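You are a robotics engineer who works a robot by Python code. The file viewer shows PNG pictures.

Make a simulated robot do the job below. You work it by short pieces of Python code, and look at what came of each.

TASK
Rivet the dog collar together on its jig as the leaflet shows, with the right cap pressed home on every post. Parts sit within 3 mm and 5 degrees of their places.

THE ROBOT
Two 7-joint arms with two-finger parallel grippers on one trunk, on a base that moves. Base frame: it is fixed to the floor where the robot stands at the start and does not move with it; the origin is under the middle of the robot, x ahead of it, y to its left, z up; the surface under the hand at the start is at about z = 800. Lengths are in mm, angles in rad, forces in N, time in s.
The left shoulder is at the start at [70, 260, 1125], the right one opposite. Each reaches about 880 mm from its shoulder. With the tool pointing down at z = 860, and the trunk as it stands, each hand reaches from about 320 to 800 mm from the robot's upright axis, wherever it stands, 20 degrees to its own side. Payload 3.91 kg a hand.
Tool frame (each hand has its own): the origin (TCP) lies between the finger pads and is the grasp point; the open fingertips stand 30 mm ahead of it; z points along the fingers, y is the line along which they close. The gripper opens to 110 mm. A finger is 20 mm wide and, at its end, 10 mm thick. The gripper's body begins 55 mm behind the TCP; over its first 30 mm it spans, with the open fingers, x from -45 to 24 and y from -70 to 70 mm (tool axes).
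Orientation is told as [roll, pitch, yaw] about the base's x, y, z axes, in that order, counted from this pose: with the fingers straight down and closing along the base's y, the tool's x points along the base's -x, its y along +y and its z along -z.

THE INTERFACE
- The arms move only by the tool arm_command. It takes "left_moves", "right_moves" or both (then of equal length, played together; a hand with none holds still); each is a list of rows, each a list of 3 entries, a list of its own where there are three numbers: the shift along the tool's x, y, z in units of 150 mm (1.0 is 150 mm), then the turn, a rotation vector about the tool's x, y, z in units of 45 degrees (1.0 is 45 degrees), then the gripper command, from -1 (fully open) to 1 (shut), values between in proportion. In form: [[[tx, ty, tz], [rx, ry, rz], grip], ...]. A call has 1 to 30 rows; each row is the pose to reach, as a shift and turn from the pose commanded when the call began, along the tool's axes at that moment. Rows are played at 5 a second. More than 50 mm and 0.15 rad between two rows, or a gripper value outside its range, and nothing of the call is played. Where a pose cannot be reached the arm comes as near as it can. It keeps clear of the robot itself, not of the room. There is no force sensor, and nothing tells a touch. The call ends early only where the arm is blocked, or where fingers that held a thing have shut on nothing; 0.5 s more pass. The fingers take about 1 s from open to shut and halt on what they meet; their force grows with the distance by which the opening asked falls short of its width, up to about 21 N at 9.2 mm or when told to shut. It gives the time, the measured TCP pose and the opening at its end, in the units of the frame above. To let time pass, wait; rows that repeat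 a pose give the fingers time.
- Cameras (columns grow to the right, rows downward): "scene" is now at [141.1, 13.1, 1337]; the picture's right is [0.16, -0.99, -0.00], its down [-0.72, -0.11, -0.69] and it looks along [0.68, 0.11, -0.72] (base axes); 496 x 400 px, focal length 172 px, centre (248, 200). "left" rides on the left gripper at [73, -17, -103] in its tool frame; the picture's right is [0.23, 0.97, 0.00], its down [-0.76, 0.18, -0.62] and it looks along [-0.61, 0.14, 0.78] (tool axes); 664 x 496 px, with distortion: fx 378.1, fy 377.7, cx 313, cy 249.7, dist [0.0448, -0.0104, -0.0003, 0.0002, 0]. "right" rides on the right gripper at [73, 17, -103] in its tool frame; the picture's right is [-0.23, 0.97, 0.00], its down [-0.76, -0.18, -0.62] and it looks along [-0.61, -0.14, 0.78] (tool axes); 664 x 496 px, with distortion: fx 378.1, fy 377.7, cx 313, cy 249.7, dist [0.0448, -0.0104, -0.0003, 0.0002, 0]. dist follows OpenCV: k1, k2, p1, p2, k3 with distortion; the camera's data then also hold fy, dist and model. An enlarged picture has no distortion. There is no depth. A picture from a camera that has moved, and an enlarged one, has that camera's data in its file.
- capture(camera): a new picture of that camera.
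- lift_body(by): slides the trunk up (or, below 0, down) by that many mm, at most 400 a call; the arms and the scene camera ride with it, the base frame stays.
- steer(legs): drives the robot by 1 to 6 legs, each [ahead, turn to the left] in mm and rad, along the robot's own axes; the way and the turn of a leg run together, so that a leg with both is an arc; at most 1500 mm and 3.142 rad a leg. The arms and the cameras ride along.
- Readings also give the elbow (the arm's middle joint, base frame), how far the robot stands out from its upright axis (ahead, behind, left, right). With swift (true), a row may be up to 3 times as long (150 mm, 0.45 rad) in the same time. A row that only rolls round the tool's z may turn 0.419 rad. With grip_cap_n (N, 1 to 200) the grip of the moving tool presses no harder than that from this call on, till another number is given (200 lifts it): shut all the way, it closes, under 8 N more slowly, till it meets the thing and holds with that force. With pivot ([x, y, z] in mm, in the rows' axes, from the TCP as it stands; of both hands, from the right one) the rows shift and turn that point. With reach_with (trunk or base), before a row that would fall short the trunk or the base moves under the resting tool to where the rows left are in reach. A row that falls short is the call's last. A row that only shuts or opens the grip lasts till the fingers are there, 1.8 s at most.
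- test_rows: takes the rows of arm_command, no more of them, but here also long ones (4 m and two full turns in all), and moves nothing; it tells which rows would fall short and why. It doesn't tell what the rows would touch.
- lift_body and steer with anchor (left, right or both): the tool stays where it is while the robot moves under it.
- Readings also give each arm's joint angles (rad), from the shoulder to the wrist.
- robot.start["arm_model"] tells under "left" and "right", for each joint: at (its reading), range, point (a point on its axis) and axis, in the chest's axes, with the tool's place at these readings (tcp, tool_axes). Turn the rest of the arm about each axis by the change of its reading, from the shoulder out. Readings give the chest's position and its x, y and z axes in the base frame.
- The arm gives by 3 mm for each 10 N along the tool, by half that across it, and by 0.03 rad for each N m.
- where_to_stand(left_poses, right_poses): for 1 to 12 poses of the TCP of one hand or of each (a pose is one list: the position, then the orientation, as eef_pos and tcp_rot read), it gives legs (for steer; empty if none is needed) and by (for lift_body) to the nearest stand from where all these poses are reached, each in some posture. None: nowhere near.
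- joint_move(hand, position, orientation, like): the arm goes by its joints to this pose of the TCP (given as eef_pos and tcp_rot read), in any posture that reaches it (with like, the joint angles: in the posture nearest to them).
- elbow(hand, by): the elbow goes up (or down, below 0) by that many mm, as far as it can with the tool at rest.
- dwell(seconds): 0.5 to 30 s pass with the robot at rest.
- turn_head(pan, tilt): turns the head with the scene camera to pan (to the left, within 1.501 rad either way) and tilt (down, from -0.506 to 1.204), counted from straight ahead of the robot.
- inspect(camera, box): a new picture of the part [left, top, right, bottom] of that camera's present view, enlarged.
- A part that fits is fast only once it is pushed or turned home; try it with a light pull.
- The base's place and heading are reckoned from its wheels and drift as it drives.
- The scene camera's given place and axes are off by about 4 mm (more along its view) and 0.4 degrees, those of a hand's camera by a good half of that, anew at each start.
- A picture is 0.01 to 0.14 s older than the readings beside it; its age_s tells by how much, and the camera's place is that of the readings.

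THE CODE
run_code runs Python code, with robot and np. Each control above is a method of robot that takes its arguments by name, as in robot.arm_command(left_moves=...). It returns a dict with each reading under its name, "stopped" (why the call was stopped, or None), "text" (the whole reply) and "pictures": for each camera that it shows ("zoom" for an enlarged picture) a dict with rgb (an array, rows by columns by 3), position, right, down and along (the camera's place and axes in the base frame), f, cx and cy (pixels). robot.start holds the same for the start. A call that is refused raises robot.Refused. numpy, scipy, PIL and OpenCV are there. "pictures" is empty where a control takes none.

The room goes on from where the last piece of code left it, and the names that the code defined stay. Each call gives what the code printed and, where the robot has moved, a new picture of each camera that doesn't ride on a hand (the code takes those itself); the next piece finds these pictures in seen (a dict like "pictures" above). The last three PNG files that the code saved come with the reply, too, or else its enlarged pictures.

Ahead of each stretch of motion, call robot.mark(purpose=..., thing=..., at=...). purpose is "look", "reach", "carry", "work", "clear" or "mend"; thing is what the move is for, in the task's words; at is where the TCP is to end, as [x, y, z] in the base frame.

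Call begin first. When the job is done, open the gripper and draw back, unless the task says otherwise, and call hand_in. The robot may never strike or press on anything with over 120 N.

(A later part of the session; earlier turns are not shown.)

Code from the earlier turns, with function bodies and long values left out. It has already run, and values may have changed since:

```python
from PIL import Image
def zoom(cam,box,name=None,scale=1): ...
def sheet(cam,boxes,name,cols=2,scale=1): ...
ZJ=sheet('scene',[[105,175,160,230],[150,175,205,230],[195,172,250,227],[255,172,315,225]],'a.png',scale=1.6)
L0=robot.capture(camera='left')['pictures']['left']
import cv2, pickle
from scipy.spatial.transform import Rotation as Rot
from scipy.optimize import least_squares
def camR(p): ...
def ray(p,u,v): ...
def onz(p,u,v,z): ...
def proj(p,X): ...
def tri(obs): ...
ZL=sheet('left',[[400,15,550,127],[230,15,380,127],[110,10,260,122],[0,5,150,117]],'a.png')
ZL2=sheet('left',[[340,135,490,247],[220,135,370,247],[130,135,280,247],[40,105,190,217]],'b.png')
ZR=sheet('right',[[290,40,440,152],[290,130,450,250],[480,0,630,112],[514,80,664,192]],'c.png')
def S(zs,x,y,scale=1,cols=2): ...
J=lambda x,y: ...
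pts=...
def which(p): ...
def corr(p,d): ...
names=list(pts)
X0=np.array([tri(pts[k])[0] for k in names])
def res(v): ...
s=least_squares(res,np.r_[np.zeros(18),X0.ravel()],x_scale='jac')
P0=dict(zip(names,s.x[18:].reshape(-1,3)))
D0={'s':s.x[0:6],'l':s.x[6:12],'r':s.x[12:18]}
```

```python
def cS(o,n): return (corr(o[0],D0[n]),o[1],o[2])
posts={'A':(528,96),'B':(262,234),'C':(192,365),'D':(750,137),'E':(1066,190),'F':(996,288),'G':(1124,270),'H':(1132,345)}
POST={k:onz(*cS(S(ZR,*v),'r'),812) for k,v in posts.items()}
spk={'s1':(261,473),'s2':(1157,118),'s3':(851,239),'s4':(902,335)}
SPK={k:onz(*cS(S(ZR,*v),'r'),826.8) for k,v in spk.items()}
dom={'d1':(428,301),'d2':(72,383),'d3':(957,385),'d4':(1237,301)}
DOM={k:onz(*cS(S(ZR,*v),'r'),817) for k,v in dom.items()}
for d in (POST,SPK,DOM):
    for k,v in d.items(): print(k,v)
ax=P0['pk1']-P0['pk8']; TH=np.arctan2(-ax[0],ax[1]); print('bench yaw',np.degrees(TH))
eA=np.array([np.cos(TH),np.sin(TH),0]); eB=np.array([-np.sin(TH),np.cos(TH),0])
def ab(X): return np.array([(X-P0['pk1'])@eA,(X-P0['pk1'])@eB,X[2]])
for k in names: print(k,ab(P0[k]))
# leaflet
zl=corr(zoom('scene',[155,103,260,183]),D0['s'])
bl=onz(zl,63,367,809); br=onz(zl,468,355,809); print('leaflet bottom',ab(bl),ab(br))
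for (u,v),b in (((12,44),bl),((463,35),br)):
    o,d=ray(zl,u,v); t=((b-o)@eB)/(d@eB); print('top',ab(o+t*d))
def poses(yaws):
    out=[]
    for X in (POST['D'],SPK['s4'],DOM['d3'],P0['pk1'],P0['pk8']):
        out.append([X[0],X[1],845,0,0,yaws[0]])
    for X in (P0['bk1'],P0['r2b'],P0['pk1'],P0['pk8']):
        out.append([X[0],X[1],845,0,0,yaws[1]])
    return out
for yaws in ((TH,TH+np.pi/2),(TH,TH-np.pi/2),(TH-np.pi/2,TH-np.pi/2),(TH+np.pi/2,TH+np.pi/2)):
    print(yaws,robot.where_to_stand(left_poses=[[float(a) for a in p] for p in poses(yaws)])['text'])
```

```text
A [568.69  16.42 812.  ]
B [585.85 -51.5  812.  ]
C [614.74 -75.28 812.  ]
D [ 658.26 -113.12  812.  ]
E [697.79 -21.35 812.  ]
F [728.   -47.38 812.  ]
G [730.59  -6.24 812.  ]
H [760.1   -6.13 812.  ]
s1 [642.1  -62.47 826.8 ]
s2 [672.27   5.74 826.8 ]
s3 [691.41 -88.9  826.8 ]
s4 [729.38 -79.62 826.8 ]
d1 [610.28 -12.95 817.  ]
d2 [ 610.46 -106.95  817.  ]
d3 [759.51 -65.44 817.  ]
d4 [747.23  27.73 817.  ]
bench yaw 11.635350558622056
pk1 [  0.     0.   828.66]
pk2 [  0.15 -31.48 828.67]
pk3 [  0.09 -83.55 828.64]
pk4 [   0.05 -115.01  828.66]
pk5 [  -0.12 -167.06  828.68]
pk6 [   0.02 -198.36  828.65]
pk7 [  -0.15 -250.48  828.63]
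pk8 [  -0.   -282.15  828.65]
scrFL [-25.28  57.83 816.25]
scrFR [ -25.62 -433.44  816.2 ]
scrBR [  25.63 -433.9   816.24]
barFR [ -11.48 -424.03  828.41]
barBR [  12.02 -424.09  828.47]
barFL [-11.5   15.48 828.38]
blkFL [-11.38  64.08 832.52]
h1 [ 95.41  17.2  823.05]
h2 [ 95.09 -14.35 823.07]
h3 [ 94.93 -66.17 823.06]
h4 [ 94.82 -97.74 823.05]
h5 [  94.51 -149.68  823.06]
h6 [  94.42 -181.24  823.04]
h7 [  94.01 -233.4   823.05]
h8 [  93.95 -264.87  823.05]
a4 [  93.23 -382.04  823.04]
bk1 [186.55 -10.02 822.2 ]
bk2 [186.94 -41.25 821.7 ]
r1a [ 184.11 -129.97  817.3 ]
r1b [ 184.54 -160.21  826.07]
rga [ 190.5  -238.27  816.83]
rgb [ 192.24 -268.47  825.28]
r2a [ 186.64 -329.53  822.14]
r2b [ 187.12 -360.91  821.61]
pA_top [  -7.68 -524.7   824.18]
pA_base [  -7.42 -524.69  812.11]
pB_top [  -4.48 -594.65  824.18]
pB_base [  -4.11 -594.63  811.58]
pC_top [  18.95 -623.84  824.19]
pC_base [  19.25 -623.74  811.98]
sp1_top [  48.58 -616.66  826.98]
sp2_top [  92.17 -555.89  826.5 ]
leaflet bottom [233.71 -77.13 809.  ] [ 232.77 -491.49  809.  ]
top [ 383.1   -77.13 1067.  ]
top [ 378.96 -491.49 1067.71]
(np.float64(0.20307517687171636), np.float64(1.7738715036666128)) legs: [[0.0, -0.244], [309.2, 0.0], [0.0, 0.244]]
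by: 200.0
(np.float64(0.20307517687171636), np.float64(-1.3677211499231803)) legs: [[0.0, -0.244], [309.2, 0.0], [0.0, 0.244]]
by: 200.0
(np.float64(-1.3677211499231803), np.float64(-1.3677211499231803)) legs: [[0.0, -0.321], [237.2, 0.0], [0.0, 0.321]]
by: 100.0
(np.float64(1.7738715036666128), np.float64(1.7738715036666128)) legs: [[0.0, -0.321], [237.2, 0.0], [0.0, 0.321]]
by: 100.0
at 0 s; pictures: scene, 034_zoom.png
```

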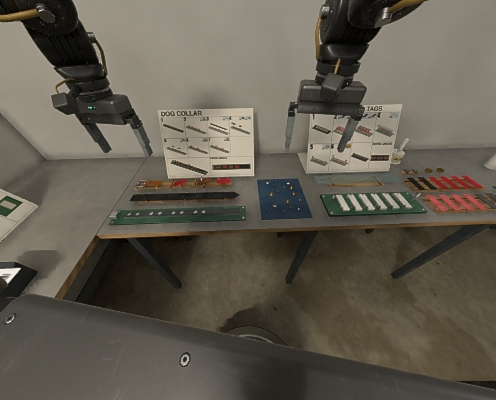

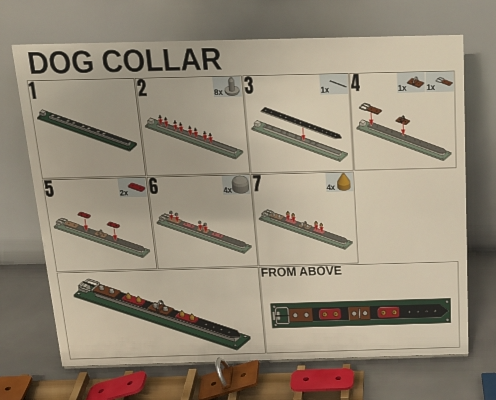

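```python
AM=robot.start['arm_model']
def fk(q,h='left',full=False):
    m=AM[h]; R=np.eye(3); t=np.zeros(3); P=[]
    for i in range(7):
        a=np.array(m['axis'][i]);a/=np.linalg.norm(a); p=np.array(m['point'][i]); P.append(R@p+t)
        Ri=Rot.from_rotvec(a*(q[i]-m['at'][i])).as_matrix()
        t=R@(p-Ri@p)+t; R=R@Ri
    o=(R@np.array(m['tcp'])+t, R@np.array(m['tool_axes']).T)
    return o+(np.array(P),) if full else o
RD=np.diag([-1.,1,-1])
def Rof(rpy): return Rot.from_euler('xyz',rpy).as_matrix()@RD
def rpyof(R): return Rot.from_matrix(R@RD).as_euler('xyz')
rng=np.array(AM['left']['range']); q0=np.array(AM['left']['at'])
def ik(p,R,qi):
    mid=rng.mean(1); hw=(rng[:,1]-rng[:,0])/2
    def f(q):
        a,b=fk(q); return np.r_[(a-p),200*Rot.from_matrix(b@R.T).as_rotvec(),1.0*((q-mid)/hw)**4]
    s=least_squares(f,np.clip(qi,rng[:,0]+.01,rng[:,1]-.01),bounds=(rng[:,0],rng[:,1]),max_nfev=60)
    return s.x,np.linalg.norm(s.fun[:6])
tg={'D':POST['D'],'d2':DOM['d2'],'d3':DOM['d3'],'A':POST['A'],'pk8':P0['pk8'],'pk1':P0['pk1'],'bk':P0['bk1'],'r2':P0['r2b']}
import time
t0=time.time()
for (bx,by,hd,lz) in ((150,-50,0,0),(150,-50,0,100),(150,-50,0,-100),(150,-25,-0.3,0),(120,-12,-0.2,0),(120,-12,-0.2,100)):
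    Rb=Rot.from_euler('z',hd).as_matrix(); print((bx,by,hd,lz))
    for k,X in tg.items():
        p=Rb.T@(np.array([X[0],X[1],850])-[bx,by,0])-[15,0,1127+lz]
        q,e=ik(p,Rb.T@Rof([0,0,TH-np.pi/2]),q0+[0,0,0,0,.5,0,-1.3])
        print('   ',k,q,round(e,1),'margin',round(np.min(np.minimum(q-rng[:,0],rng[:,1]-q)),2))
print(time.time()-t0)
```

```text
(150, -50, 0, 0)
    D [ 1.8  -0.22 -2.01  1.37 -1.13  0.32  1.81] 0.0 margin 0.18
    d2 [ 1.82 -0.19 -1.97  1.6  -1.12  0.24  1.99] 0.0 margin 0.22
    d3 [ 1.75 -0.23 -2.14  0.94 -1.16  0.5   1.43] 0.0 margin 0.17
    A [ 1.86  0.11 -2.02  2.06 -1.07  0.08  2.11] 0.0 margin 0.39
    pk8 [ 1.92  0.82 -2.16  2.41 -1.18 -0.06  1.71] 0.0 margin 0.11
    pk1 [ 2.43  1.52 -2.57  1.93 -1.47  0.    0.6 ] 20.5 margin 0.0
    bk [ 1.88  1.07 -2.2   1.24 -1.28  0.25  0.36] 0.0 margin 0.19
    r2 [ 1.83  0.5  -2.12  1.58 -1.15  0.23  1.27] 0.0 margin 0.32
(150, -50, 0, 100)
    D [ 1.54 -0.24 -2.    1.21 -1.16  0.12  1.68] 0.0 margin 0.17
    d2 [ 1.55 -0.2  -1.99  1.45 -1.15  0.04  1.86] 0.0 margin 0.2
    d3 [ 1.5  -0.28 -2.12  0.71 -1.16  0.36  1.28] 0.0 margin 0.12
    A [ 1.6   0.1  -2.06  1.92 -1.1  -0.13  1.99] 0.0 margin 0.36
    pk8 [ 1.57  0.82 -2.09  2.25 -1.16 -0.31  1.56] 0.0 margin 0.27
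    pk1 [ 0.98  1.54 -1.4   1.88 -1.18 -0.13  0.51] 0.0 margin 0.29
    bk [ 1.51  1.05 -1.97  1.12 -1.16  0.16  0.31] 0.0 margin 0.31
    r2 [ 1.57  0.49 -2.03  1.45 -1.12  0.06  1.17] 0.0 margin 0.35
(150, -50, 0, -100)
    D [ 2.04 -0.21 -2.    1.42 -1.11  0.54  1.85] 0.0 margin 0.19
    d2 [ 2.06 -0.16 -1.94  1.64 -1.08  0.46  2.03] 0.0 margin 0.24
    d3 [ 1.97 -0.24 -2.2   1.   -1.14  0.72  1.48] 0.0 margin 0.16
    A [ 2.11  0.15 -1.95  2.1  -1.05  0.32  2.14] 0.0 margin 0.41
    pk8 [ 2.26  0.82 -2.16  2.45 -1.19  0.25  1.75] 0.0 margin 0.06
    pk1 [ 2.52  1.33 -2.57  1.9  -1.47  0.2   0.67] 76.7 margin 0.0
    bk [ 2.2   1.   -2.44  1.25 -1.38  0.41  0.35] 0.0 margin 0.08
    r2 [ 2.07  0.47 -2.2   1.61 -1.17  0.43  1.29] 0.0 margin 0.29
(150, -25, -0.3, 0)
    D [ 1.83  0.11 -2.04  1.7  -1.1   0.21  2.08] 0.0 margin 0.37
    d2 [ 1.84  0.1  -2.02  1.88 -1.09  0.14  2.25] 0.0 margin 0.38
    d3 [ 1.8   0.2  -2.1   1.42 -1.13  0.3   1.72] 0.0 margin 0.34
    A [ 1.88  0.36 -2.07  2.32 -1.09 -0.03  2.38] 0.0 margin 0.19
    pk8 [ 2.21  1.12 -2.57  2.51 -1.1  -0.06  1.72] 28.4 margin 0.0
    pk1 [ 0.63  2.15 -1.38  2.16 -0.8   0.07  0.58] 0.0 margin 0.36
    bk [-0.    1.83 -0.48  1.57 -1.1   0.26  0.5 ] 0.0 margin 0.37
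    r2 [ 1.91  0.93 -2.16  1.91 -1.22  0.09  1.44] 0.0 margin 0.25
(120, -12, -0.2, 0)
    D [ 1.8  -0.06 -2.05  1.4  -1.12  0.31  1.88] 0.0 margin 0.34
    d2 [ 1.82 -0.04 -2.02  1.62 -1.1   0.24  2.06] 0.0 margin 0.36
    d3 [ 1.75 -0.04 -2.14  1.02 -1.15  0.46  1.51] 0.0 margin 0.31
    A [ 1.86  0.25 -2.04  2.09 -1.09  0.06  2.19] 0.0 margin 0.38
    pk8 [ 1.97  0.96 -2.21  2.49 -1.21 -0.09  1.84] 0.0 margin 0.02
    pk1 [ 0.44  1.97 -0.97  2.13 -0.98  0.06  0.71] 0.1 margin 0.38
    bk [ 2.    1.35 -2.2   1.38 -1.38  0.13  0.42] 0.0 margin 0.08
    r2 [ 1.85  0.7  -2.14  1.67 -1.17  0.18  1.35] 0.0 margin 0.29
(120, -12, -0.2, 100)
    D [ 1.56 -0.08 -2.02  1.25 -1.14  0.13  1.76] 0.0 margin 0.32
    d2 [ 1.57 -0.05 -2.02  1.47 -1.13  0.05  1.94] 0.0 margin 0.34
    d3 [ 1.53 -0.08 -2.12  0.83 -1.13  0.33  1.4 ] 0.0 margin 0.32
    A [ 1.6   0.24 -2.06  1.95 -1.11 -0.14  2.07] 0.0 margin 0.36
    pk8 [ 1.55  0.97 -2.08  2.32 -1.17 -0.36  1.68] 0.0 margin 0.19
    pk1 [ 0.77  1.76 -1.42  2.   -0.93 -0.12  0.61] 0.0 margin 0.52
    bk [ 1.45  1.32 -1.87  1.29 -1.18  0.08  0.39] 0.0 margin 0.29
    r2 [ 1.57  0.69 -2.02  1.55 -1.13  0.02  1.26] 0.0 margin 0.34
4.4003071784973145
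at 0 s; pictures: none, as the robot has not moved
```

```python
best=[]
for L in (60,90,110):
  for hd in (-0.1,-0.2,-0.3):
    for lz in (70,110,150):
        bx=L*np.sin(hd)/hd; by=L*(1-np.cos(hd))/hd
        Rb=Rot.from_euler('z',hd).as_matrix(); ms=[]
        for k,z in (('d3',843),('pk8',900),('pk1',900),('bk',850)):
            X=tg[k]; p=Rb.T@(np.array([X[0],X[1],z])-[bx,by,0])-[15,0,1127+lz]
            q,e=ik(p,Rb.T@Rof([0,0,TH-np.pi/2]),np.array([1.55,.7,-2,1.6,-1.1,0,1.3]))
            ms.append(np.min(np.minimum(q-rng[:,0],rng[:,1]-q))-e)
        print(L,hd,lz,np.array(ms))
```

```text
60 -0.1 70 [-24.17   0.3    0.01   0.27]
60 -0.1 110 [-29.77   0.31   0.14   0.31]
60 -0.1 150 [-37.12   0.32   0.26   0.35]
60 -0.2 70 [-6.71  0.26  0.31  0.25]
60 -0.2 110 [-11.88   0.28   0.34   0.31]
60 -0.2 150 [-18.85   0.31   0.4    0.37]
60 -0.3 70 [0.28 0.19 0.5  0.23]
60 -0.3 110 [0.13 0.24 0.51 0.31]
60 -0.3 150 [-1.09  0.28  0.6   0.39]
90 -0.1 70 [-7.59  0.24  0.24  0.27]
90 -0.1 110 [-13.06   0.3    0.13   0.32]
90 -0.1 150 [-20.27   0.32   0.27   0.36]
90 -0.2 70 [0.19 0.15 0.44 0.24]
90 -0.2 110 [0.1  0.21 0.42 0.31]
90 -0.2 150 [-2.02  0.29  0.51  0.38]
90 -0.3 70 [0.31 0.07 0.46 0.21]
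90 -0.3 110 [0.31 0.14 0.51 0.31]
90 -0.3 150 [0.32 0.22 0.56 0.4 ]
110 -0.1 70 [-0.    0.17  0.16  0.26]
110 -0.1 110 [-2.22  0.23  0.23  0.32]
110 -0.1 150 [-9.35  0.3   0.31  0.37]
110 -0.2 70 [0.29 0.08 0.42 0.23]
110 -0.2 110 [0.25 0.14 0.45 0.31]
110 -0.2 150 [0.17 0.22 0.52 0.38]
110 -0.3 70 [ 0.32 -0.01  0.43  0.19]
110 -0.3 110 [0.32 0.07 0.48 0.31]
110 -0.3 150 [0.33 0.15 0.52 0.41]
at 0 s; pictures: none, as the robot has not moved
```

```python
sc=corr(robot.start['pictures']['scene'],D0['s'])
for n,(u,v) in {'legL':(179,287),'legM':(289,283),'legR':(395,277)}.items(): print(n,onz(sc,u,v,0))
for n,(u,v) in {'edge':(100,236),'edge2':(490,222),'lefttab':(57,296)}.items(): print(n,onz(sc,u,v,809))
print('base',onz(sc,253,326,250))
ZF0=sheet('left',[[110,120,220,202],[410,185,520,267]],'a.png')
```

```text
legL [452.87 583.57   0.  ]
legM [ 607.41 -203.09    0.  ]
legR [ 776.28 -984.46    0.  ]
edge [376.49 590.95 809.  ]
edge2 [ 660.14 -809.24  809.  ]
lefttab [186.06 565.84 809.  ]
base [278.64  20.32 250.  ]
at 0 s; pictures: a.png
```

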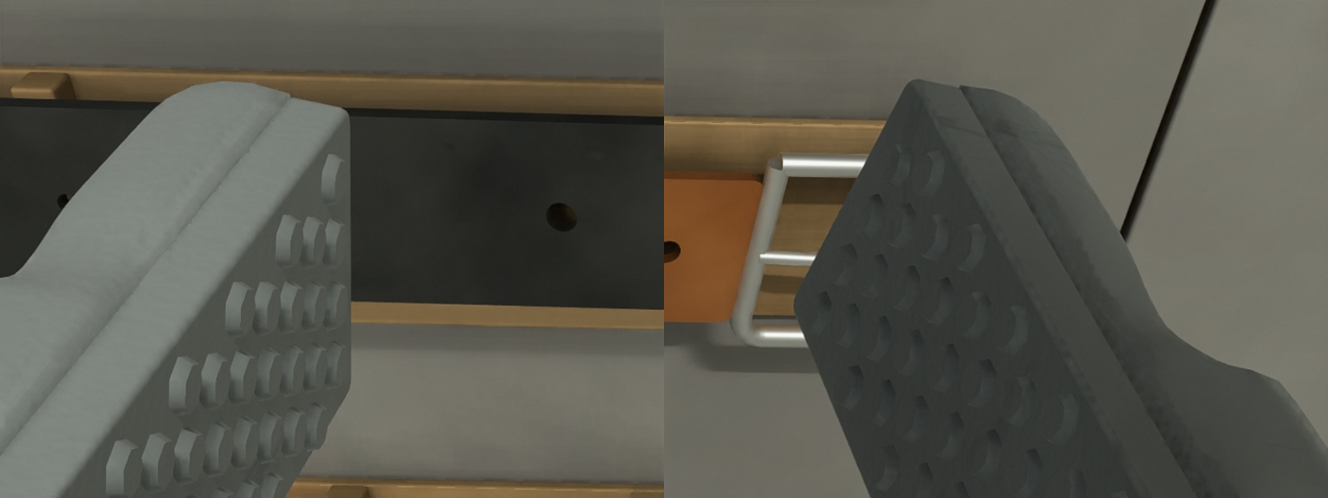

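```python
def pose(r): return Rof(r['left_tcp_rot']),np.array(r['left_eef_pos'],float)
R_,p_=pose(robot.start)
print(robot.start['left_tcp_rot'],robot.start['left_eef_pos'],repr(L0['right'][0]),repr(L0['position'][0]))
print('cam in tool',R_.T@(L0['position']-p_)); print(np.round(R_.T@camR(L0),4).tolist())
for (x,y),yy in (((349,108),-55.4),((351,388),-55.4),((913,78),55.4),((793,303),55.4)):
    o,d=ray(*S(ZF0,x,y)); o=R_.T@(o-p_); d=R_.T@d; print(o+d*(yy-o[1])/d[1])
robot.mark(purpose='reach',thing='rivet post',at=[569,16,844])
r1=robot.lift_body(by=135); print(r1['text'])
ZL_up=[zoom('left',b) for b in ([330,0,480,112],[180,0,330,112],[40,0,190,112])]
r=robot.steer(legs=[[80,-0.3]]); print(r['text']); ST=r
L1=robot.capture(camera='left')['pictures']['left']; Image.fromarray(L1['rgb']).save('b.png')
```

```text
[-0.001, 0.0, -0.001] [479.3, 392.7, 1126.2] np.float64(-0.2266) np.float64(405.6)
cam in tool [  73.68  -20.28 -103.08]
[[0.2276, -0.7619, -0.6063], [0.9738, 0.1777, 0.1422], [-0.0006, -0.6228, 0.7824]]
[ 14.83 -55.4   18.07]
[ -2.89 -55.4   18.31]
[ 6.14 55.4  36.44]
[-13.96  55.4   36.56]
time: 2.2
left_eef_pos: [478.1, 391.7, 1259.7]
left_tcp_rot: [-0.001, 0.002, -0.001]
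left_gripper_width: 110.0
left_joint angles: [2.615, 0.714, -2.347, 1.761, -1.468, 0.703, 2.351]
left_elbow: [239.0, 492.7, 1505.7]
right_eef_pos: [523.9, -78.4, 1288.0]
right_tcp_rot: [-0.003, 0.002, 0.003]
right_gripper_width: 110.0
right_joint angles: [2.674, -0.061, -2.543, 1.58, -0.473, 1.084, -3.0]
right_elbow: [260.9, -220.3, 1584.2]
trunk travel left (down, up): [-770.0, 170.0]
robot x, y, heading: [-0.5, 1.0, 0.0]
stands out: [570.0, 284.0, 576.0, 323.0]
chest position: [11.1, 1.5, 1261.9]
chest axes: [[1.0, 0.0, -0.0084], [0.0, 1.0, -0.0003], [0.0084, 0.0003, 1.0]]
head pan, tilt: [0.159, 0.803]
time: 4.2
left_eef_pos: [653.7, 217.8, 1260.1]
left_tcp_rot: [0.001, 0.001, -0.308]
left_gripper_width: 110.0
left_joint angles: [2.613, 0.714, -2.346, 1.761, -1.468, 0.703, 2.351]
left_elbow: [454.0, 384.9, 1508.4]
right_eef_pos: [553.0, -244.2, 1287.8]
right_tcp_rot: [-0.004, 0.002, -0.307]
right_gripper_width: 110.0
right_joint angles: [2.674, -0.061, -2.545, 1.58, -0.473, 1.086, -3.0]
right_elbow: [261.7, -296.5, 1584.0]
trunk travel left (down, up): [-770.0, 170.0]
robot x, y, heading: [81.2, -11.5, -0.305]
stands out: [570.0, 284.0, 575.0, 323.0]
chest position: [88.3, -14.2, 1262.3]
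chest axes: [[0.9533, -0.302, -0.0081], [0.302, 0.9533, -0.0002], [0.0078, -0.0022, 1.0]]
head pan, tilt: [0.159, 0.803]
at 4 s; pictures: scene, b.png
```

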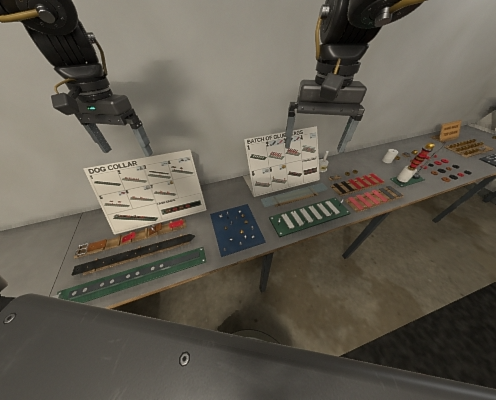

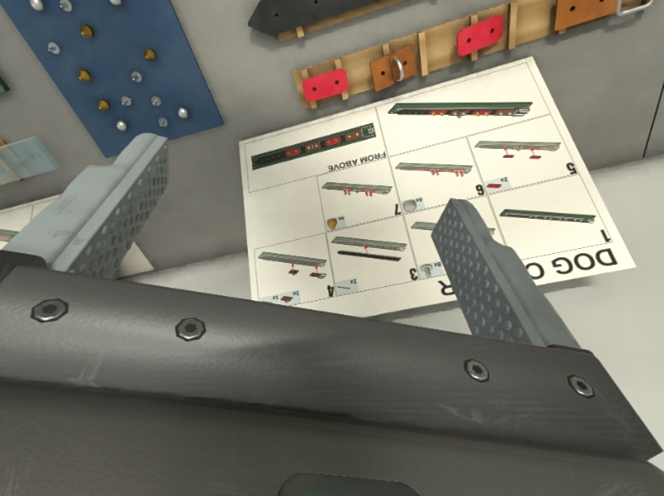

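```python
np.set_printoptions(precision=4)
for p in (L0,ZL_up[0],L1): print(p['position'],p['right'],p['down'],p['along'])
for rr,p in ((robot.start,L0),(r1,ZL_up[0]),(ST,L1)):
    R_,p_=pose(rr); print(R_.T@(p['position']-p_), (R_.T@camR(p)).ravel())
c=robot.capture(camera='left'); print(c.keys(), c['text'], c['pictures']['left']['position'])
c=robot.capture(camera='right'); p=c['pictures']['right']; R_=Rof(ST['right_tcp_rot']); print(R_.T@(p['position']-ST['right_eef_pos']),(R_.T@camR(p)).ravel())
np.set_printoptions(precision=2)
```

```text
[ 405.6  372.6 1229.3] [-0.2266  0.974  -0.0004] [0.7622 0.1776 0.6226] [ 0.6065  0.1408 -0.7825]
[ 406.1  375.5 1363.7] [-0.227   0.9739  0.0018] [0.7622 0.1765 0.6228] [ 0.6062  0.1428 -0.7823]
[ 578.   222.1 1364.8] [0.0766 0.997  0.0004] [ 0.7803 -0.0601  0.6225] [ 0.6208 -0.0473 -0.7826]
[  73.6799  -20.2768 -103.0798] [ 0.2276 -0.7619 -0.6063  0.9738  0.1777  0.1422 -0.0006 -0.6228  0.7824]
[  72.1916  -16.3758 -103.8395] [ 0.228  -0.7608 -0.6077  0.9737  0.1766  0.1442 -0.0023 -0.6245  0.781 ]
[  73.5459  -18.7464 -104.6453] [ 0.2293 -0.7612 -0.6067  0.9733  0.1798  0.1423  0.0008 -0.6231  0.7821]
dict_keys(['stopped', 'text', 'taken', 'pictures']) taken [ 578.   222.1 1364.8]
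[  71.5447   17.4643 -103.3278] [-0.2275 -0.7611 -0.6075  0.9738 -0.1809 -0.138  -0.0048 -0.6229  0.7823]
at 4 s; pictures: none, as the robot has not moved
```

```python
from scipy.spatial.transform import Slerp
CMD={'p':np.array([653.4,218.5,1260.5]),'R':Rof([0,0,-0.3075]),'w':110.}
LOG=[]
YAW=TH-np.pi/2
def g_of(w): return float(np.clip(1-2*w/110.,-1,1))
def rows_of(poses):
    R0,p0=CMD['R'],CMD['p']
    return [[(R0.T@(p-p0)/150).tolist(),(Rot.from_matrix(R0.T@R).as_rotvec()/(np.pi/4)).tolist(),g_of(w)] for p,R,w in poses]
def play(poses,**kw):
    r=robot.arm_command(left_moves=rows_of(poses),**kw)
    p,R,w=poses[-1]; CMD.update(p=np.array(p,float),R=R,w=w)
    LOG.append({'cmd':dict(CMD),'r':{k:v for k,v in r.items() if k!='pictures'}})
    Rm,pm=pose(r)
    print('t',r['time'],'cmd',CMD['p'],'err',pm-CMD['p'],'rot(mrad)',1000*Rot.from_matrix(Rm@R.T).as_rotvec(),'w',r['left_gripper_width'],'STOPPED: '+str(r['stopped']) if r['stopped'] else '')
    if r['stopped']: print(r['text'])
    return r
def path(vias,R=None,w=None,step=40.,acc=14.,start=None,wspan=(0.,.8),rspan=(0.,1.),rad=30.):
    p0,R0,w0=start if start is not None else (CMD['p'],CMD['R'],CMD['w'])
    R=R0 if R is None else R; w=w0 if w is None else w
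    V=[np.array(p0,float)]+[np.array(v,float) for v in vias]; C=[V[0]]
    for i in range(1,len(V)-1):
        a,b,c=V[i-1],V[i],V[i+1]; la,lc=np.linalg.norm(a-b),np.linalg.norm(c-b)
        s=b+(a-b)/la*min(rad,la*.5); e=b+(c-b)/lc*min(rad,lc*.5)
        C+=[(1-t)**2*s+2*t*(1-t)*b+t*t*e for t in np.linspace(0,1,12)]
    C=np.array(C+[V[-1]]); s=np.r_[0,np.cumsum(np.linalg.norm(np.diff(C,axis=0),axis=1))]; L=s[-1]
    rv=Rot.from_matrix(R0.T@R).as_rotvec(); ang=np.linalg.norm(rv)/(rspan[1]-rspan[0])
    for n in range(1,60):
        i=np.arange(n); v=np.minimum(step,np.minimum(i+.6,n-i-.4)*acc)
        if v.sum()>=L and v.max()/v.sum()*ang<0.13: break
    u=np.cumsum(v)/v.sum(); out=[]
    for t in u:
        p=np.array([np.interp(t*L,s,C[:,k]) for k in range(3)])
        tr=np.clip((t-rspan[0])/(rspan[1]-rspan[0]),0,1); tw=np.clip((t-wspan[0])/(wspan[1]-wspan[0]),0,1)
        out.append((p,R0@Rot.from_rotvec(rv*tr).as_matrix(),w0+(w-w0)*tw))
    return out
def mosaic(cam='left',box=(0,0,664,330),k=4):
    tw,th=(664/k,496/k) if cam!='scene' else (496/k,400/k)
    nx=max(1,int(np.ceil((box[2]-box[0]-tw)/(tw*.88)-1e-6))+1); ny=max(1,int(np.ceil((box[3]-box[1]-th)/(th*.88)-1e-6))+1)
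    zs=[zoom(cam,[float(x),float(y),float(x+tw),float(y+th)]) for y in np.linspace(box[1],max(box[1],box[3]-th),ny) for x in np.linspace(box[0],max(box[0],box[2]-tw),nx)]
    f=(378.1 if cam!='scene' else 172.1)*k
    x0=min(-z['cx']/z['f'] for z in zs); y0=min(-z['cy']/z['f'] for z in zs)
    x1=max((z['rgb'].shape[1]-z['cx'])/z['f'] for z in zs); y1=max((z['rgb'].shape[0]-z['cy'])/z['f'] for z in zs)
    W,H=int((x1-x0)*f),int((y1-y0)*f); cx,cy=-x0*f,-y0*f
    A=np.zeros((H,W,3),np.float32); Wt=np.zeros((H,W),np.float32)
    for z in zs:
        s=f/z['f']; M=np.array([[s,0,cx+s*(.5-z['cx'])-.5],[0,s,cy+s*(.5-z['cy'])-.5]]); h,w=z['rgb'].shape[:2]
        m=(np.minimum(np.minimum(np.arange(h),np.arange(h)[::-1]),30)[:,None]*np.minimum(np.minimum(np.arange(w),np.arange(w)[::-1]),30)[None]).astype(np.float32)
        m=cv2.warpAffine(m,M,(W,H)); A+=cv2.warpAffine(z['rgb'].astype(np.float32),M,(W,H),flags=cv2.INTER_CUBIC,borderMode=cv2.BORDER_REPLICATE)*m[...,None]; Wt+=m
    o={kk:v for kk,v in zs[0].items()}; o.update(rgb=np.clip(A/np.maximum(Wt,1e-6)[...,None],0,255).astype(np.uint8),f=f,cx=cx,cy=cy,cmd=dict(CMD),log=len(LOG)-1)
    return o
def show(p,name,w=1400,crop=None):
    a=p['rgb'] if isinstance(p,dict) else p
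    if crop: a=a[max(0,int(crop[1])):int(crop[3]),max(0,int(crop[0])):int(crop[2])]
    im=Image.fromarray(a); im.resize((w,int(im.height*w/im.width)),Image.LANCZOS).save(name); return im.width/w
V={}
t0=time.time(); V['v0']=mosaic(k=3); print(time.time()-t0)
P=path([[600,95,1030]],Rof([0,0,-1.0]),60)
print(len(P),robot.test_rows(left_moves=rows_of(P+[(np.array([569,16,845.]),Rof([0,0,YAW]),20),(np.array([470,532,880.]),Rof([0,0,YAW]),20),(np.array([760,-65,843.]),Rof([0,0,YAW]),20)]))['text'])
r=play(P); print(r['text'])
V['v1']=mosaic(k=3); print(show(V['v1'],'a.png'))
```

```text
10.256752252578735
10 every row is in reach
t 7.0 cmd [ 600.   95. 1030.] err [-2.3 -0.1  0.3] rot(mrad) [ 2.46 -1.99 -2.  ] w 61.6 
time: 7.0
left_eef_pos: [597.7, 94.9, 1030.3]
left_tcp_rot: [0.003, 0.001, -1.002]
left_gripper_width: 61.6
left_joint angles: [2.046, 0.611, -2.155, 2.129, -1.122, 0.164, 2.318]
left_elbow: [564.4, 311.6, 1394.6]
right_eef_pos: [552.8, -244.3, 1287.9]
right_tcp_rot: [-0.004, 0.002, -0.307]
right_gripper_width: 110.0
right_joint angles: [2.674, -0.061, -2.545, 1.578, -0.473, 1.087, -3.002]
right_elbow: [261.7, -296.5, 1584.0]
left joints allow a turn about the tool's z of: [5.236, -0.698]
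trunk travel left (down, up): [-770.0, 170.0]
robot x, y, heading: [81.0, -11.5, -0.305]
stands out: [569.0, 284.0, 535.0, 323.0]
chest position: [88.0, -14.4, 1261.9]
chest axes: [[0.9533, -0.3019, -0.0081], [0.3019, 0.9533, 0.0], [0.0077, -0.0024, 1.0]]
head pan, tilt: [0.159, 0.803]
1.3942857142857144
at 7 s; pictures: scene, a.png
```

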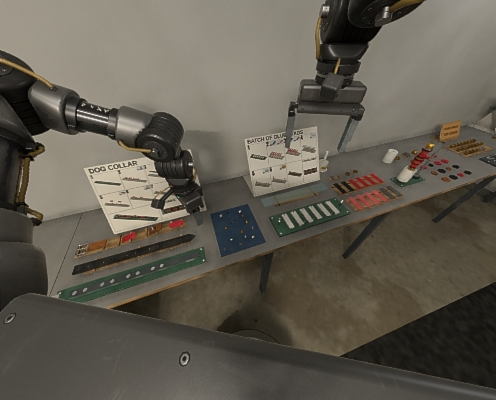

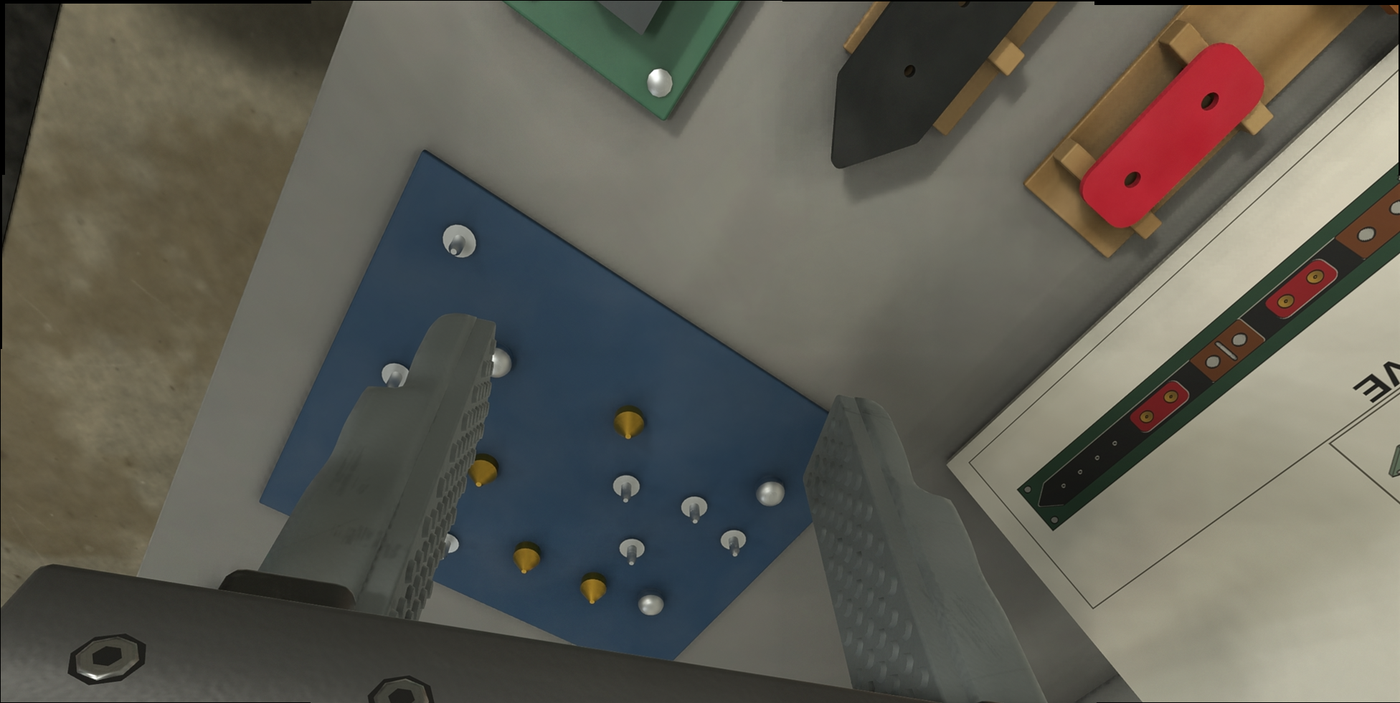

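```python
V['v1']=mosaic(box=(100,0,620,325),k=5)
r=play(path([[571,25,900]],Rof([0,0,YAW]),36))
V['v2']=mosaic(box=(60,0,664,340),k=4); print(show(V['v2'],'a.png'))
```

```text
t 8.8 cmd [571.  25. 900.] err [-3.   0.6 -1.8] rot(mrad) [ 2.56 -2.53  0.72] w 35.6 
1.6928571428571428
at 9 s; pictures: scene, a.png
```

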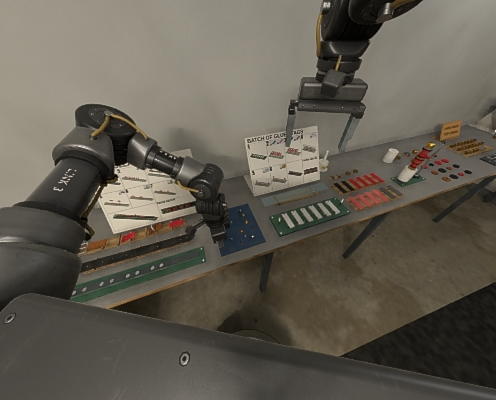

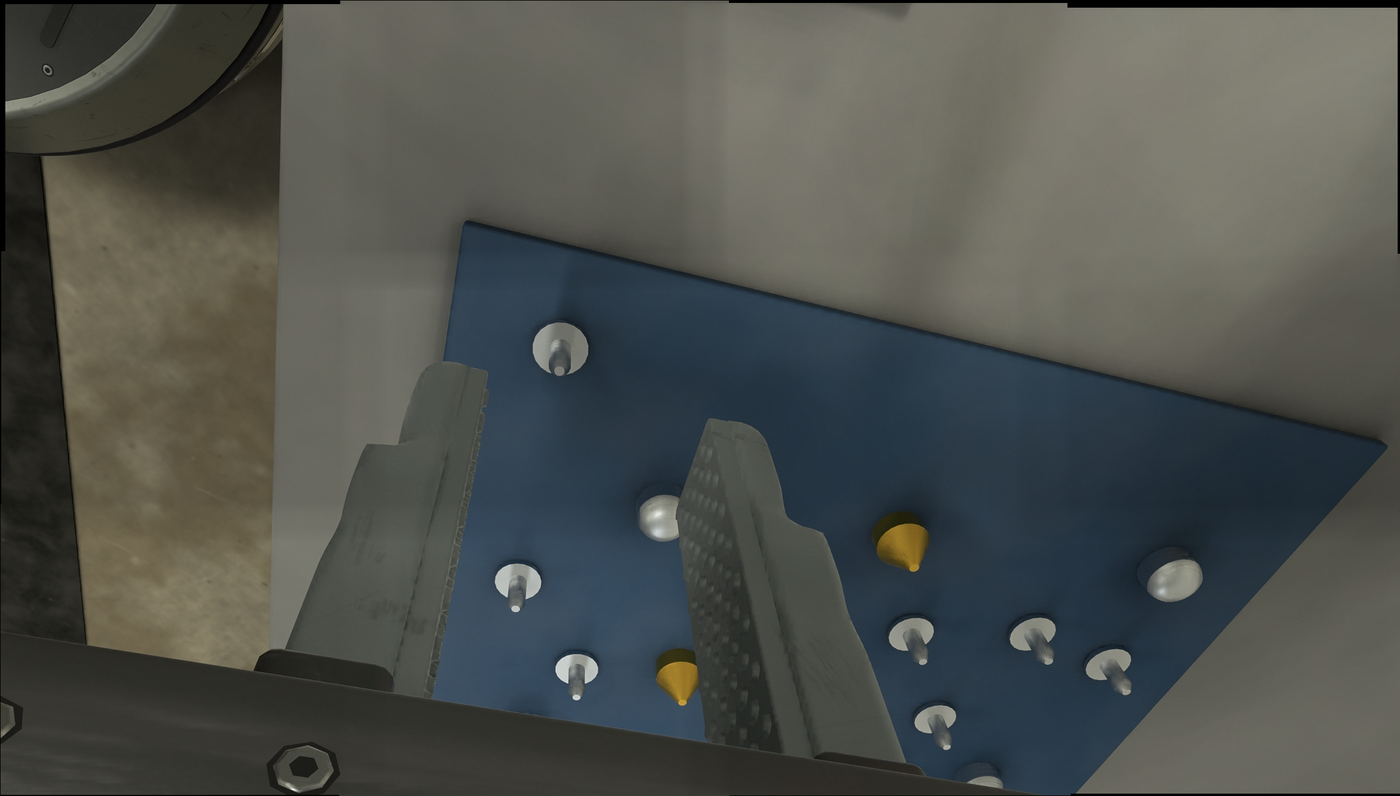

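```python
from scipy.ndimage import map_coordinates, gaussian_filter, gaussian_filter1d
# nominal hand-eye
RC0=Rot.from_matrix([[0.2280,-0.7613,-0.6070],[0.9737,0.1783,0.1421],[0,-0.6234,0.7819]]).as_matrix(); TC0=np.array([73.,-17,-103])
HE={'R':RC0.copy(),'t':TC0.copy()}
def withpose(p,Rc,tc):
    q=dict(p); q['position']=np.array(tc); q['right'],q['down'],q['along']=Rc.T; return q
def bytool(p,R,t): return withpose(p,R@HE['R'],t+R@HE['t'])
def bycmd(p): return bytool(p,p['cmd']['R'],p['cmd']['p'])
def intool(p): return withpose(p,HE['R'],HE['t'])
def rays(p,uv):
    uv=np.atleast_2d(uv); d=np.c_[(uv[:,0]-p['cx'])/p['f'],(uv[:,1]-p['cy'])/p['f'],np.ones(len(uv))]@camR(p).T
    return d/np.linalg.norm(d,axis=1)[:,None]
def onplane(p,uv,X,n=(0,0,1.)):
    d=rays(p,uv); n=np.array(n); return p['position']+d*(((np.array(X)-p['position'])@n)/(d@n))[:,None]
def chan(p,c=(1/3,1/3,1/3)):
    return p['rgb'].astype(np.float32)@np.array(c,np.float32)
def findedge(img,uv,nr,rng_,pol,sig=1.0,lat=1):
    s=np.arange(-rng_,rng_+.01,.5); tg=np.c_[-nr[:,1],nr[:,0]]; pr=0
    for l in range(-lat,lat+1):
        Q=uv[:,None]+nr[:,None]*s[None,:,None]+l*tg[:,None]
        pr=pr+map_coordinates(img,[Q[...,1]-.5,Q[...,0]-.5],order=1,mode='nearest')/(2*lat+1)
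    g=gaussian_filter1d(pr,sig*2,axis=1,order=1,mode='nearest')*2; g=g*pol if pol else np.abs(g)
    i=np.clip(g[:,1:-1].argmax(1)+1,1,len(s)-2); j=np.arange(len(uv)); a,b,c=g[j,i-1],g[j,i],g[j,i+1]
    off=s[i]+.5*np.clip(.5*(a-c)/np.minimum(a-2*b+c,-1e-9),-1,1)
    E=uv+nr*off[:,None]; H,W=img.shape
    b=b*((E[:,0]>4)&(E[:,0]<W-4)&(E[:,1]>4)&(E[:,1]<H-4))
    return E,b
def circ(p,img,C,r,pol,search=1.2,n=(0,0,1.),minG=3,fixr=False,arc=None,N=90,iters=(1,.4,.25),tol=.08):
    n=np.array(n,float); C=np.array(C,float); e1=C-p['position']; e1-=n*(e1@n); e1/=np.linalg.norm(e1); e2=np.cross(n,e1)
    t=np.linspace(-np.pi,np.pi,N,endpoint=False)   # 0 = far side from the camera
    if arc is not None: t=t[arc(np.degrees(t))]
    U=np.cos(t)[:,None]*e1+np.sin(t)[:,None]*e2; T=np.cross(n,U)
    for k in iters:
        uv=proj(p,C+r*U); tg=proj(p,C+r*U+.01*T)-uv; nr=np.c_[tg[:,1],-tg[:,0]]; nr/=np.linalg.norm(nr,axis=1)[:,None]
        nr*=np.sign(((uv-proj(p,C))*nr).sum(1))[:,None]
        px=p['f']/((C-p['position'])@camR(p)[:,2])
        E,g=findedge(img,uv,nr,max(2,search*k*px),pol); ok=g>minG
        if ok.sum()<8: return None
        Q=onplane(p,E[ok],C,n)-C; q=np.c_[Q@e1,Q@e2]; w=np.sqrt(g[ok]/np.median(g[ok]))
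        f=lambda v:(np.linalg.norm(q-v[:2],axis=1)-(r if fixr else v[2]))
        v=np.array([0,0,r])
        for fs in (.5*search*k,tol): v=least_squares(f,v,loss='cauchy',f_scale=max(fs,tol)).x
        e=f(v); C=C+v[0]*e1+v[1]*e2; r=r if fixr else v[2]
    inl=np.abs(e)<2*tol
    return dict(C=C,r=r,uv=proj(p,C)[0],E=E[ok][inl],q=inl.sum()/len(t),rms=float(np.sqrt(np.mean(e[inl]**2))) if inl.any() else 9,rd=r/np.linalg.norm(C-p['position']))
def crops(items,name,half=70,out=280,cols=5):
    tiles=[]
    for p,c,E,lab in items:
        s=out/(2*half); M=np.array([[s,0,out/2+s*(.5-c[0])-.5],[0,s,out/2+s*(.5-c[1])-.5]])
        a=cv2.warpAffine(p['rgb'],M,(out,out),flags=cv2.INTER_CUBIC)
        for e in (E if E is not None else []): cv2.circle(a,tuple(int(x*16) for x in ((e-c)*s+out/2-.5)),10,(255,0,255),-1,cv2.LINE_AA,4)
        cv2.putText(a,lab,(4,16),0,.5,(255,255,0),1); tiles.append(a)
    cols=min(cols,len(tiles))
    while len(tiles)%cols: tiles.append(tiles[0]*0)
    Image.fromarray(np.vstack([np.hstack(tiles[i:i+cols]) for i in range(0,len(tiles),cols)])).save(name)
def blobnear(p,mask,X,rmm,maxd=9):
    px=p['f']/((np.array(X)-p['position'])@camR(p)[:,2]); c=proj(p,X)[0]; h=int((maxd+2*rmm)*px)
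    H,W=mask.shape
    if not(0<c[0]<W and 0<c[1]<H): return None
    x0,y0=max(0,int(c[0])-h),max(0,int(c[1])-h); m=gaussian_filter(mask[y0:int(c[1])+h,x0:int(c[0])+h].astype(np.float32),rmm*px*.7,mode='constant')
    y,x=np.unravel_index(m.argmax(),m.shape)
    return onplane(p,[[x0+x+.5,y0+y+.5]],X)[0] if m.max()>.15 else None
OBS={}; items=[]
for vn in ('v0','v1','v2'):
    p=bycmd(V[vn]); img=chan(p,(1,0,0)); OBS[vn]={}
    for k,X in POST.items():
        C=blobnear(p,(img>135)&(p['rgb'][...,2]>120),X,6.3)
        if C is None: continue
        f=circ(p,img,C,6.3,-1,2.0,arc=lambda t:np.abs(t)>30)
        if f is None: continue
        print(vn,k,f['C'],round(f['r'],2),round(f['q'],2),round(f['rms'],3))
        items.append((p,f['uv'],f['E'],vn+k))
        if f['q']>.7: OBS[vn][k]=f
crops(items,'a.png',60,220,6)
```

```text
v1 A [569.75  12.95 812.  ] 6.41 1.0 0.022
v1 B [584.7  -55.59 812.  ] 6.27 0.25 0.075
v1 D [ 659.44 -113.83  812.  ] 4.06 0.37 0.078
v1 E [697.92 -24.51 812.  ] 6.41 1.0 0.024
v1 F [727.41 -50.6  812.  ] 6.42 1.0 0.026
v1 G [730.05  -9.53 812.  ] 6.41 1.0 0.022
v1 H [759.23  -9.43 812.  ] 6.34 1.0 0.029
v2 A [568.92  13.36 812.  ] 6.3 1.0 0.022
v2 B [585.37 -53.24 812.  ] 6.32 1.0 0.024
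v2 C [613.58 -76.83 812.  ] 6.34 1.0 0.024
v2 E [694.88 -23.86 812.  ] 6.3 1.0 0.025
v2 F [723.76 -49.6  812.  ] 6.31 1.0 0.031
v2 G [755.1   -9.19 812.  ] 6.28 1.0 0.03
v2 H [755.1   -9.19 812.  ] 6.28 1.0 0.03
at 9 s; pictures: a.png
```

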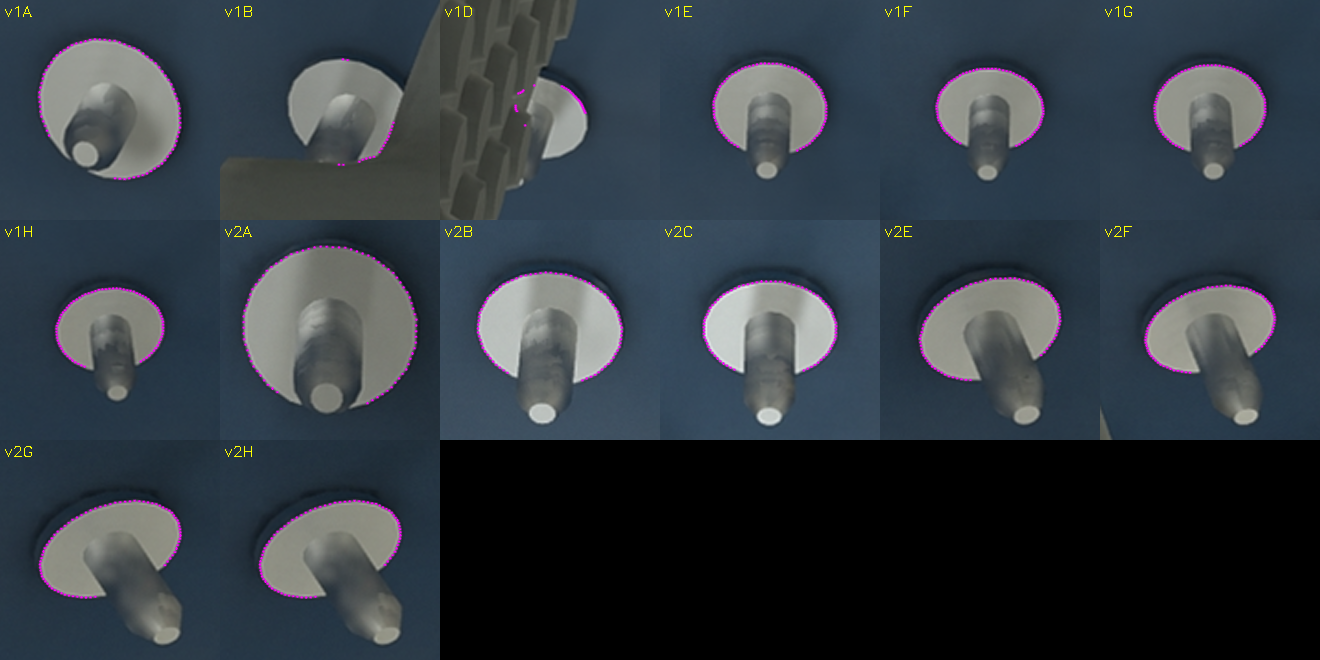

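```python
def seg(a,b,n=25): return np.linspace(np.array(a,float),np.array(b,float),n)
def fingermodel(w,zt=30):
    L=[]
    for s in (-1,1):
        y=s*w/2
        L+=[seg([10,y,zt],[-10,y,zt]),seg([10,y,zt],[10,y,0]),seg([-10,y,zt],[-10,y,0]),seg([10,y,zt],[10,y+s*10,zt],12)]
    return np.vstack(L)
items=[]
for p,w in ((ZF0,110),(V['v1'],60),(V['v2'],36)):
    for i,s in enumerate((-1,1)):
        q=intool(p[i] if isinstance(p,list) else p)
        items.append((q,proj(q,[2,s*w/2,27])[0],proj(q,fingermodel(w)),str(w)))
crops(items[0::2]+items[1::2],'a.png',190,480,3)
```

```text
at 9 s; pictures: a.png
```

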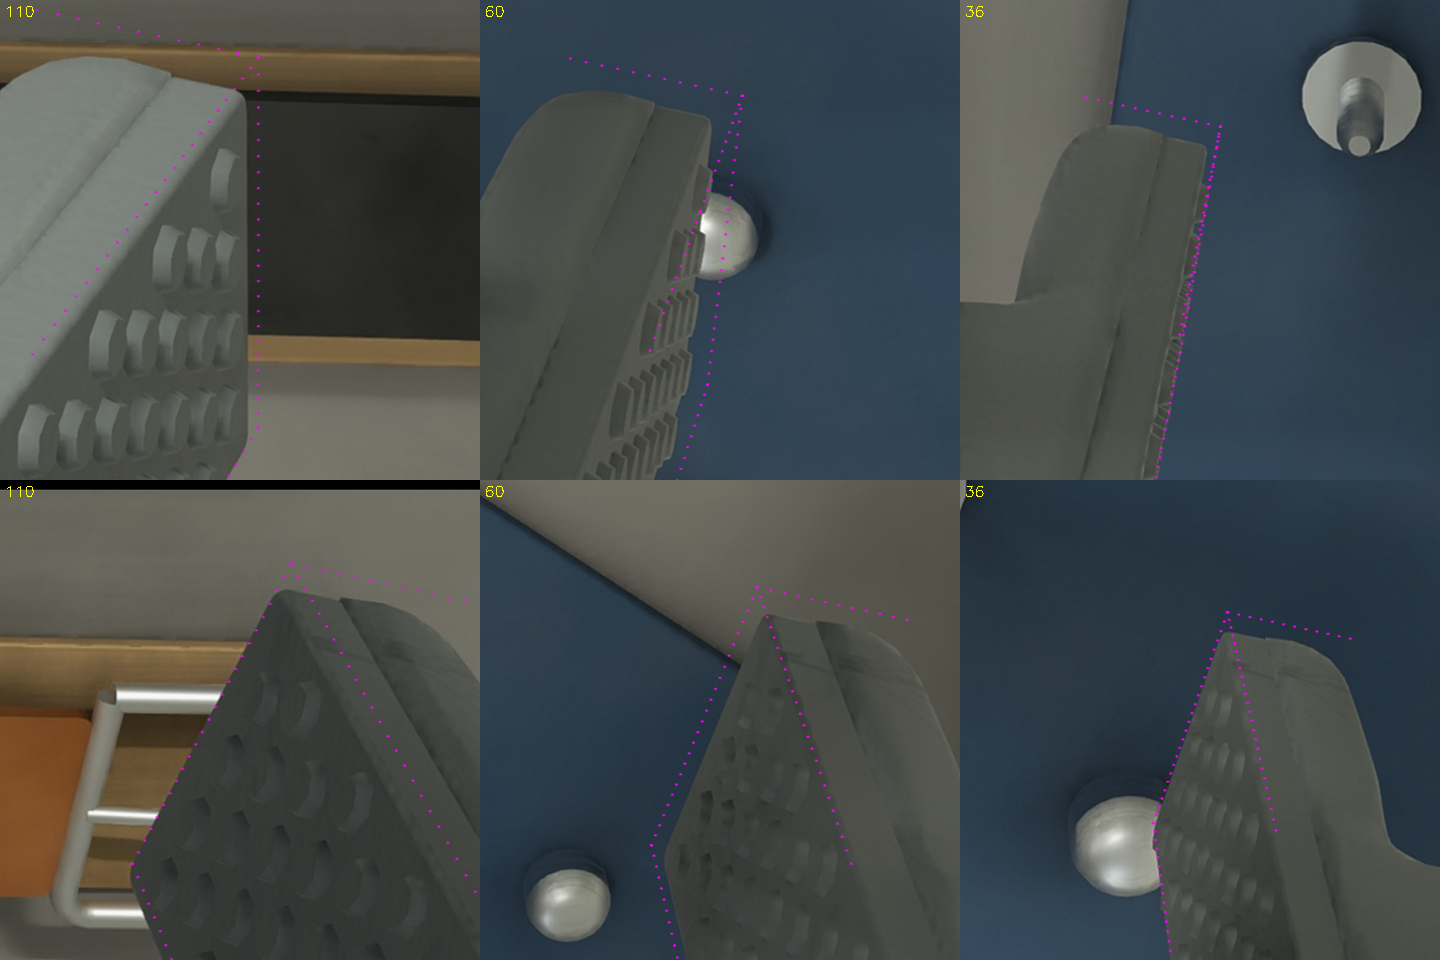

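```python
def lineedge(p,img,A,B,search,pol=0,n=20,minG=1.5,side=None,lat=2):
    X=seg(A,B,n); uv=proj(p,X); t=uv[-1]-uv[0]; t/=np.linalg.norm(t); nr=np.array([t[1],-t[0]])
    if side is not None: nr*=np.sign((proj(p,X[0]+np.array(side)*.1)[0]-uv[0])@nr)
    px=p['f']/((X.mean(0)-p['position'])@camR(p)[:,2])
    E,g=findedge(img,uv,np.tile(nr,(n,1)),max(2,search*px),pol,lat=lat); E=E[g>minG]
    if len(E)<4: return E[:0]
    s=(E-uv[0])@t; d=(E-uv[0])@nr
    v=least_squares(lambda v:d-v[0]-v[1]*(s-s.mean()),[np.median(d),0],loss='cauchy',f_scale=.5)
    return E[np.abs(v.fun)<1.2]
def linedist(p,E,A,B):
    a,b=proj(p,[A,B]); t=(b-a)/np.linalg.norm(b-a); return (E-a)@np.array([t[1],-t[0]])
def flines(w,s,hw=9,d=.5,tp=.03):
    y=s*(w/2+d)
    return {'near':([hw,y+s*1,30],[hw,y+s*3.2,30]),'tip':([hw-1.5,y,30],[-hw+1.5,y,30]),'far':([-hw-tp,y,29],[-hw-tp*8,y,22])}
HE['t']=TC0+[1.0,0,0]; FE=[]; items=[]
for p,w in ((ZF0,110),(V['v1'],61.6),(V['v2'],35.6)):
    for i,s in enumerate((-1,1)):
        q=intool(p[i] if isinstance(p,list) else p); img=chan(q,(1,0,0)); Es=[]
        for k,(A,B) in flines(w,s).items():
            if s<0 and k!='near' and not(w==110 and k=='tip'): continue
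            E=lineedge(q,img,A,B,.9); FE.append((q,w,s,k,E)); Es.append(E)
        items.append((q,proj(q,[2,s*w/2,27])[0],np.vstack(Es),str(w)))
crops(items[0::2]+items[1::2],'a.png',190,400,3)
def f(v,pr=False):
    out=[]
    for q,w,s,k,E in FE:
        q=withpose(q,RC0@Rot.from_rotvec(v[3:6]).as_matrix(),TC0+v[:3]); e=linedist(q,E,*flines(w,s,*v[6:9])[k])
        if pr: print(w,s,k,len(e),round(e.mean(),2),round(e.std(),2))
        out+=list(e/np.sqrt(max(1,len(e)))/.7)
    return np.r_[out,v[:3]/2,v[3:6]/.004,(v[6]-9.3)/.7,(v[7]-.55)/.15,v[8]/.1]
s=least_squares(f,np.r_[np.zeros(6),9,.5,.03],x_scale='jac'); f(s.x,True)
print(s.x[:3],s.x[3:6]*1000,s.x[6:], np.sqrt(np.diag(np.linalg.inv(s.jac.T@s.jac))))
HE['t']=TC0+s.x[:3]; HE['R']=RC0@Rot.from_rotvec(s.x[3:6]).as_matrix(); FP=s.x[6:]
print('tip in camera',HE['R'].T@(np.array([0,0,30])-HE['t']))
```

```text
110 -1 near 20 0.42 0.07
110 -1 tip 20 -0.09 0.1
110 1 near 19 0.27 0.17
110 1 tip 20 -0.21 0.27
110 1 far 20 -0.13 0.3
61.6 -1 near 20 -0.42 0.04
61.6 1 near 19 -0.88 0.15
61.6 1 tip 20 0.16 0.1
61.6 1 far 20 -0.09 0.28
35.6 -1 near 20 -0.42 0.08
35.6 1 near 20 0.41 0.08
35.6 1 tip 20 0.13 0.1
35.6 1 far 18 0.41 0.52
[ 1.74 -0.35 -1.  ] [-0.12  2.22  3.4 ] [9.66 0.69 0.01] [0.52 0.51 0.42 0.   0.   0.   0.07 0.1  0.03]
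tip in camera [ -0.56 -23.56 152.6 ]
at 9 s; pictures: a.png
```

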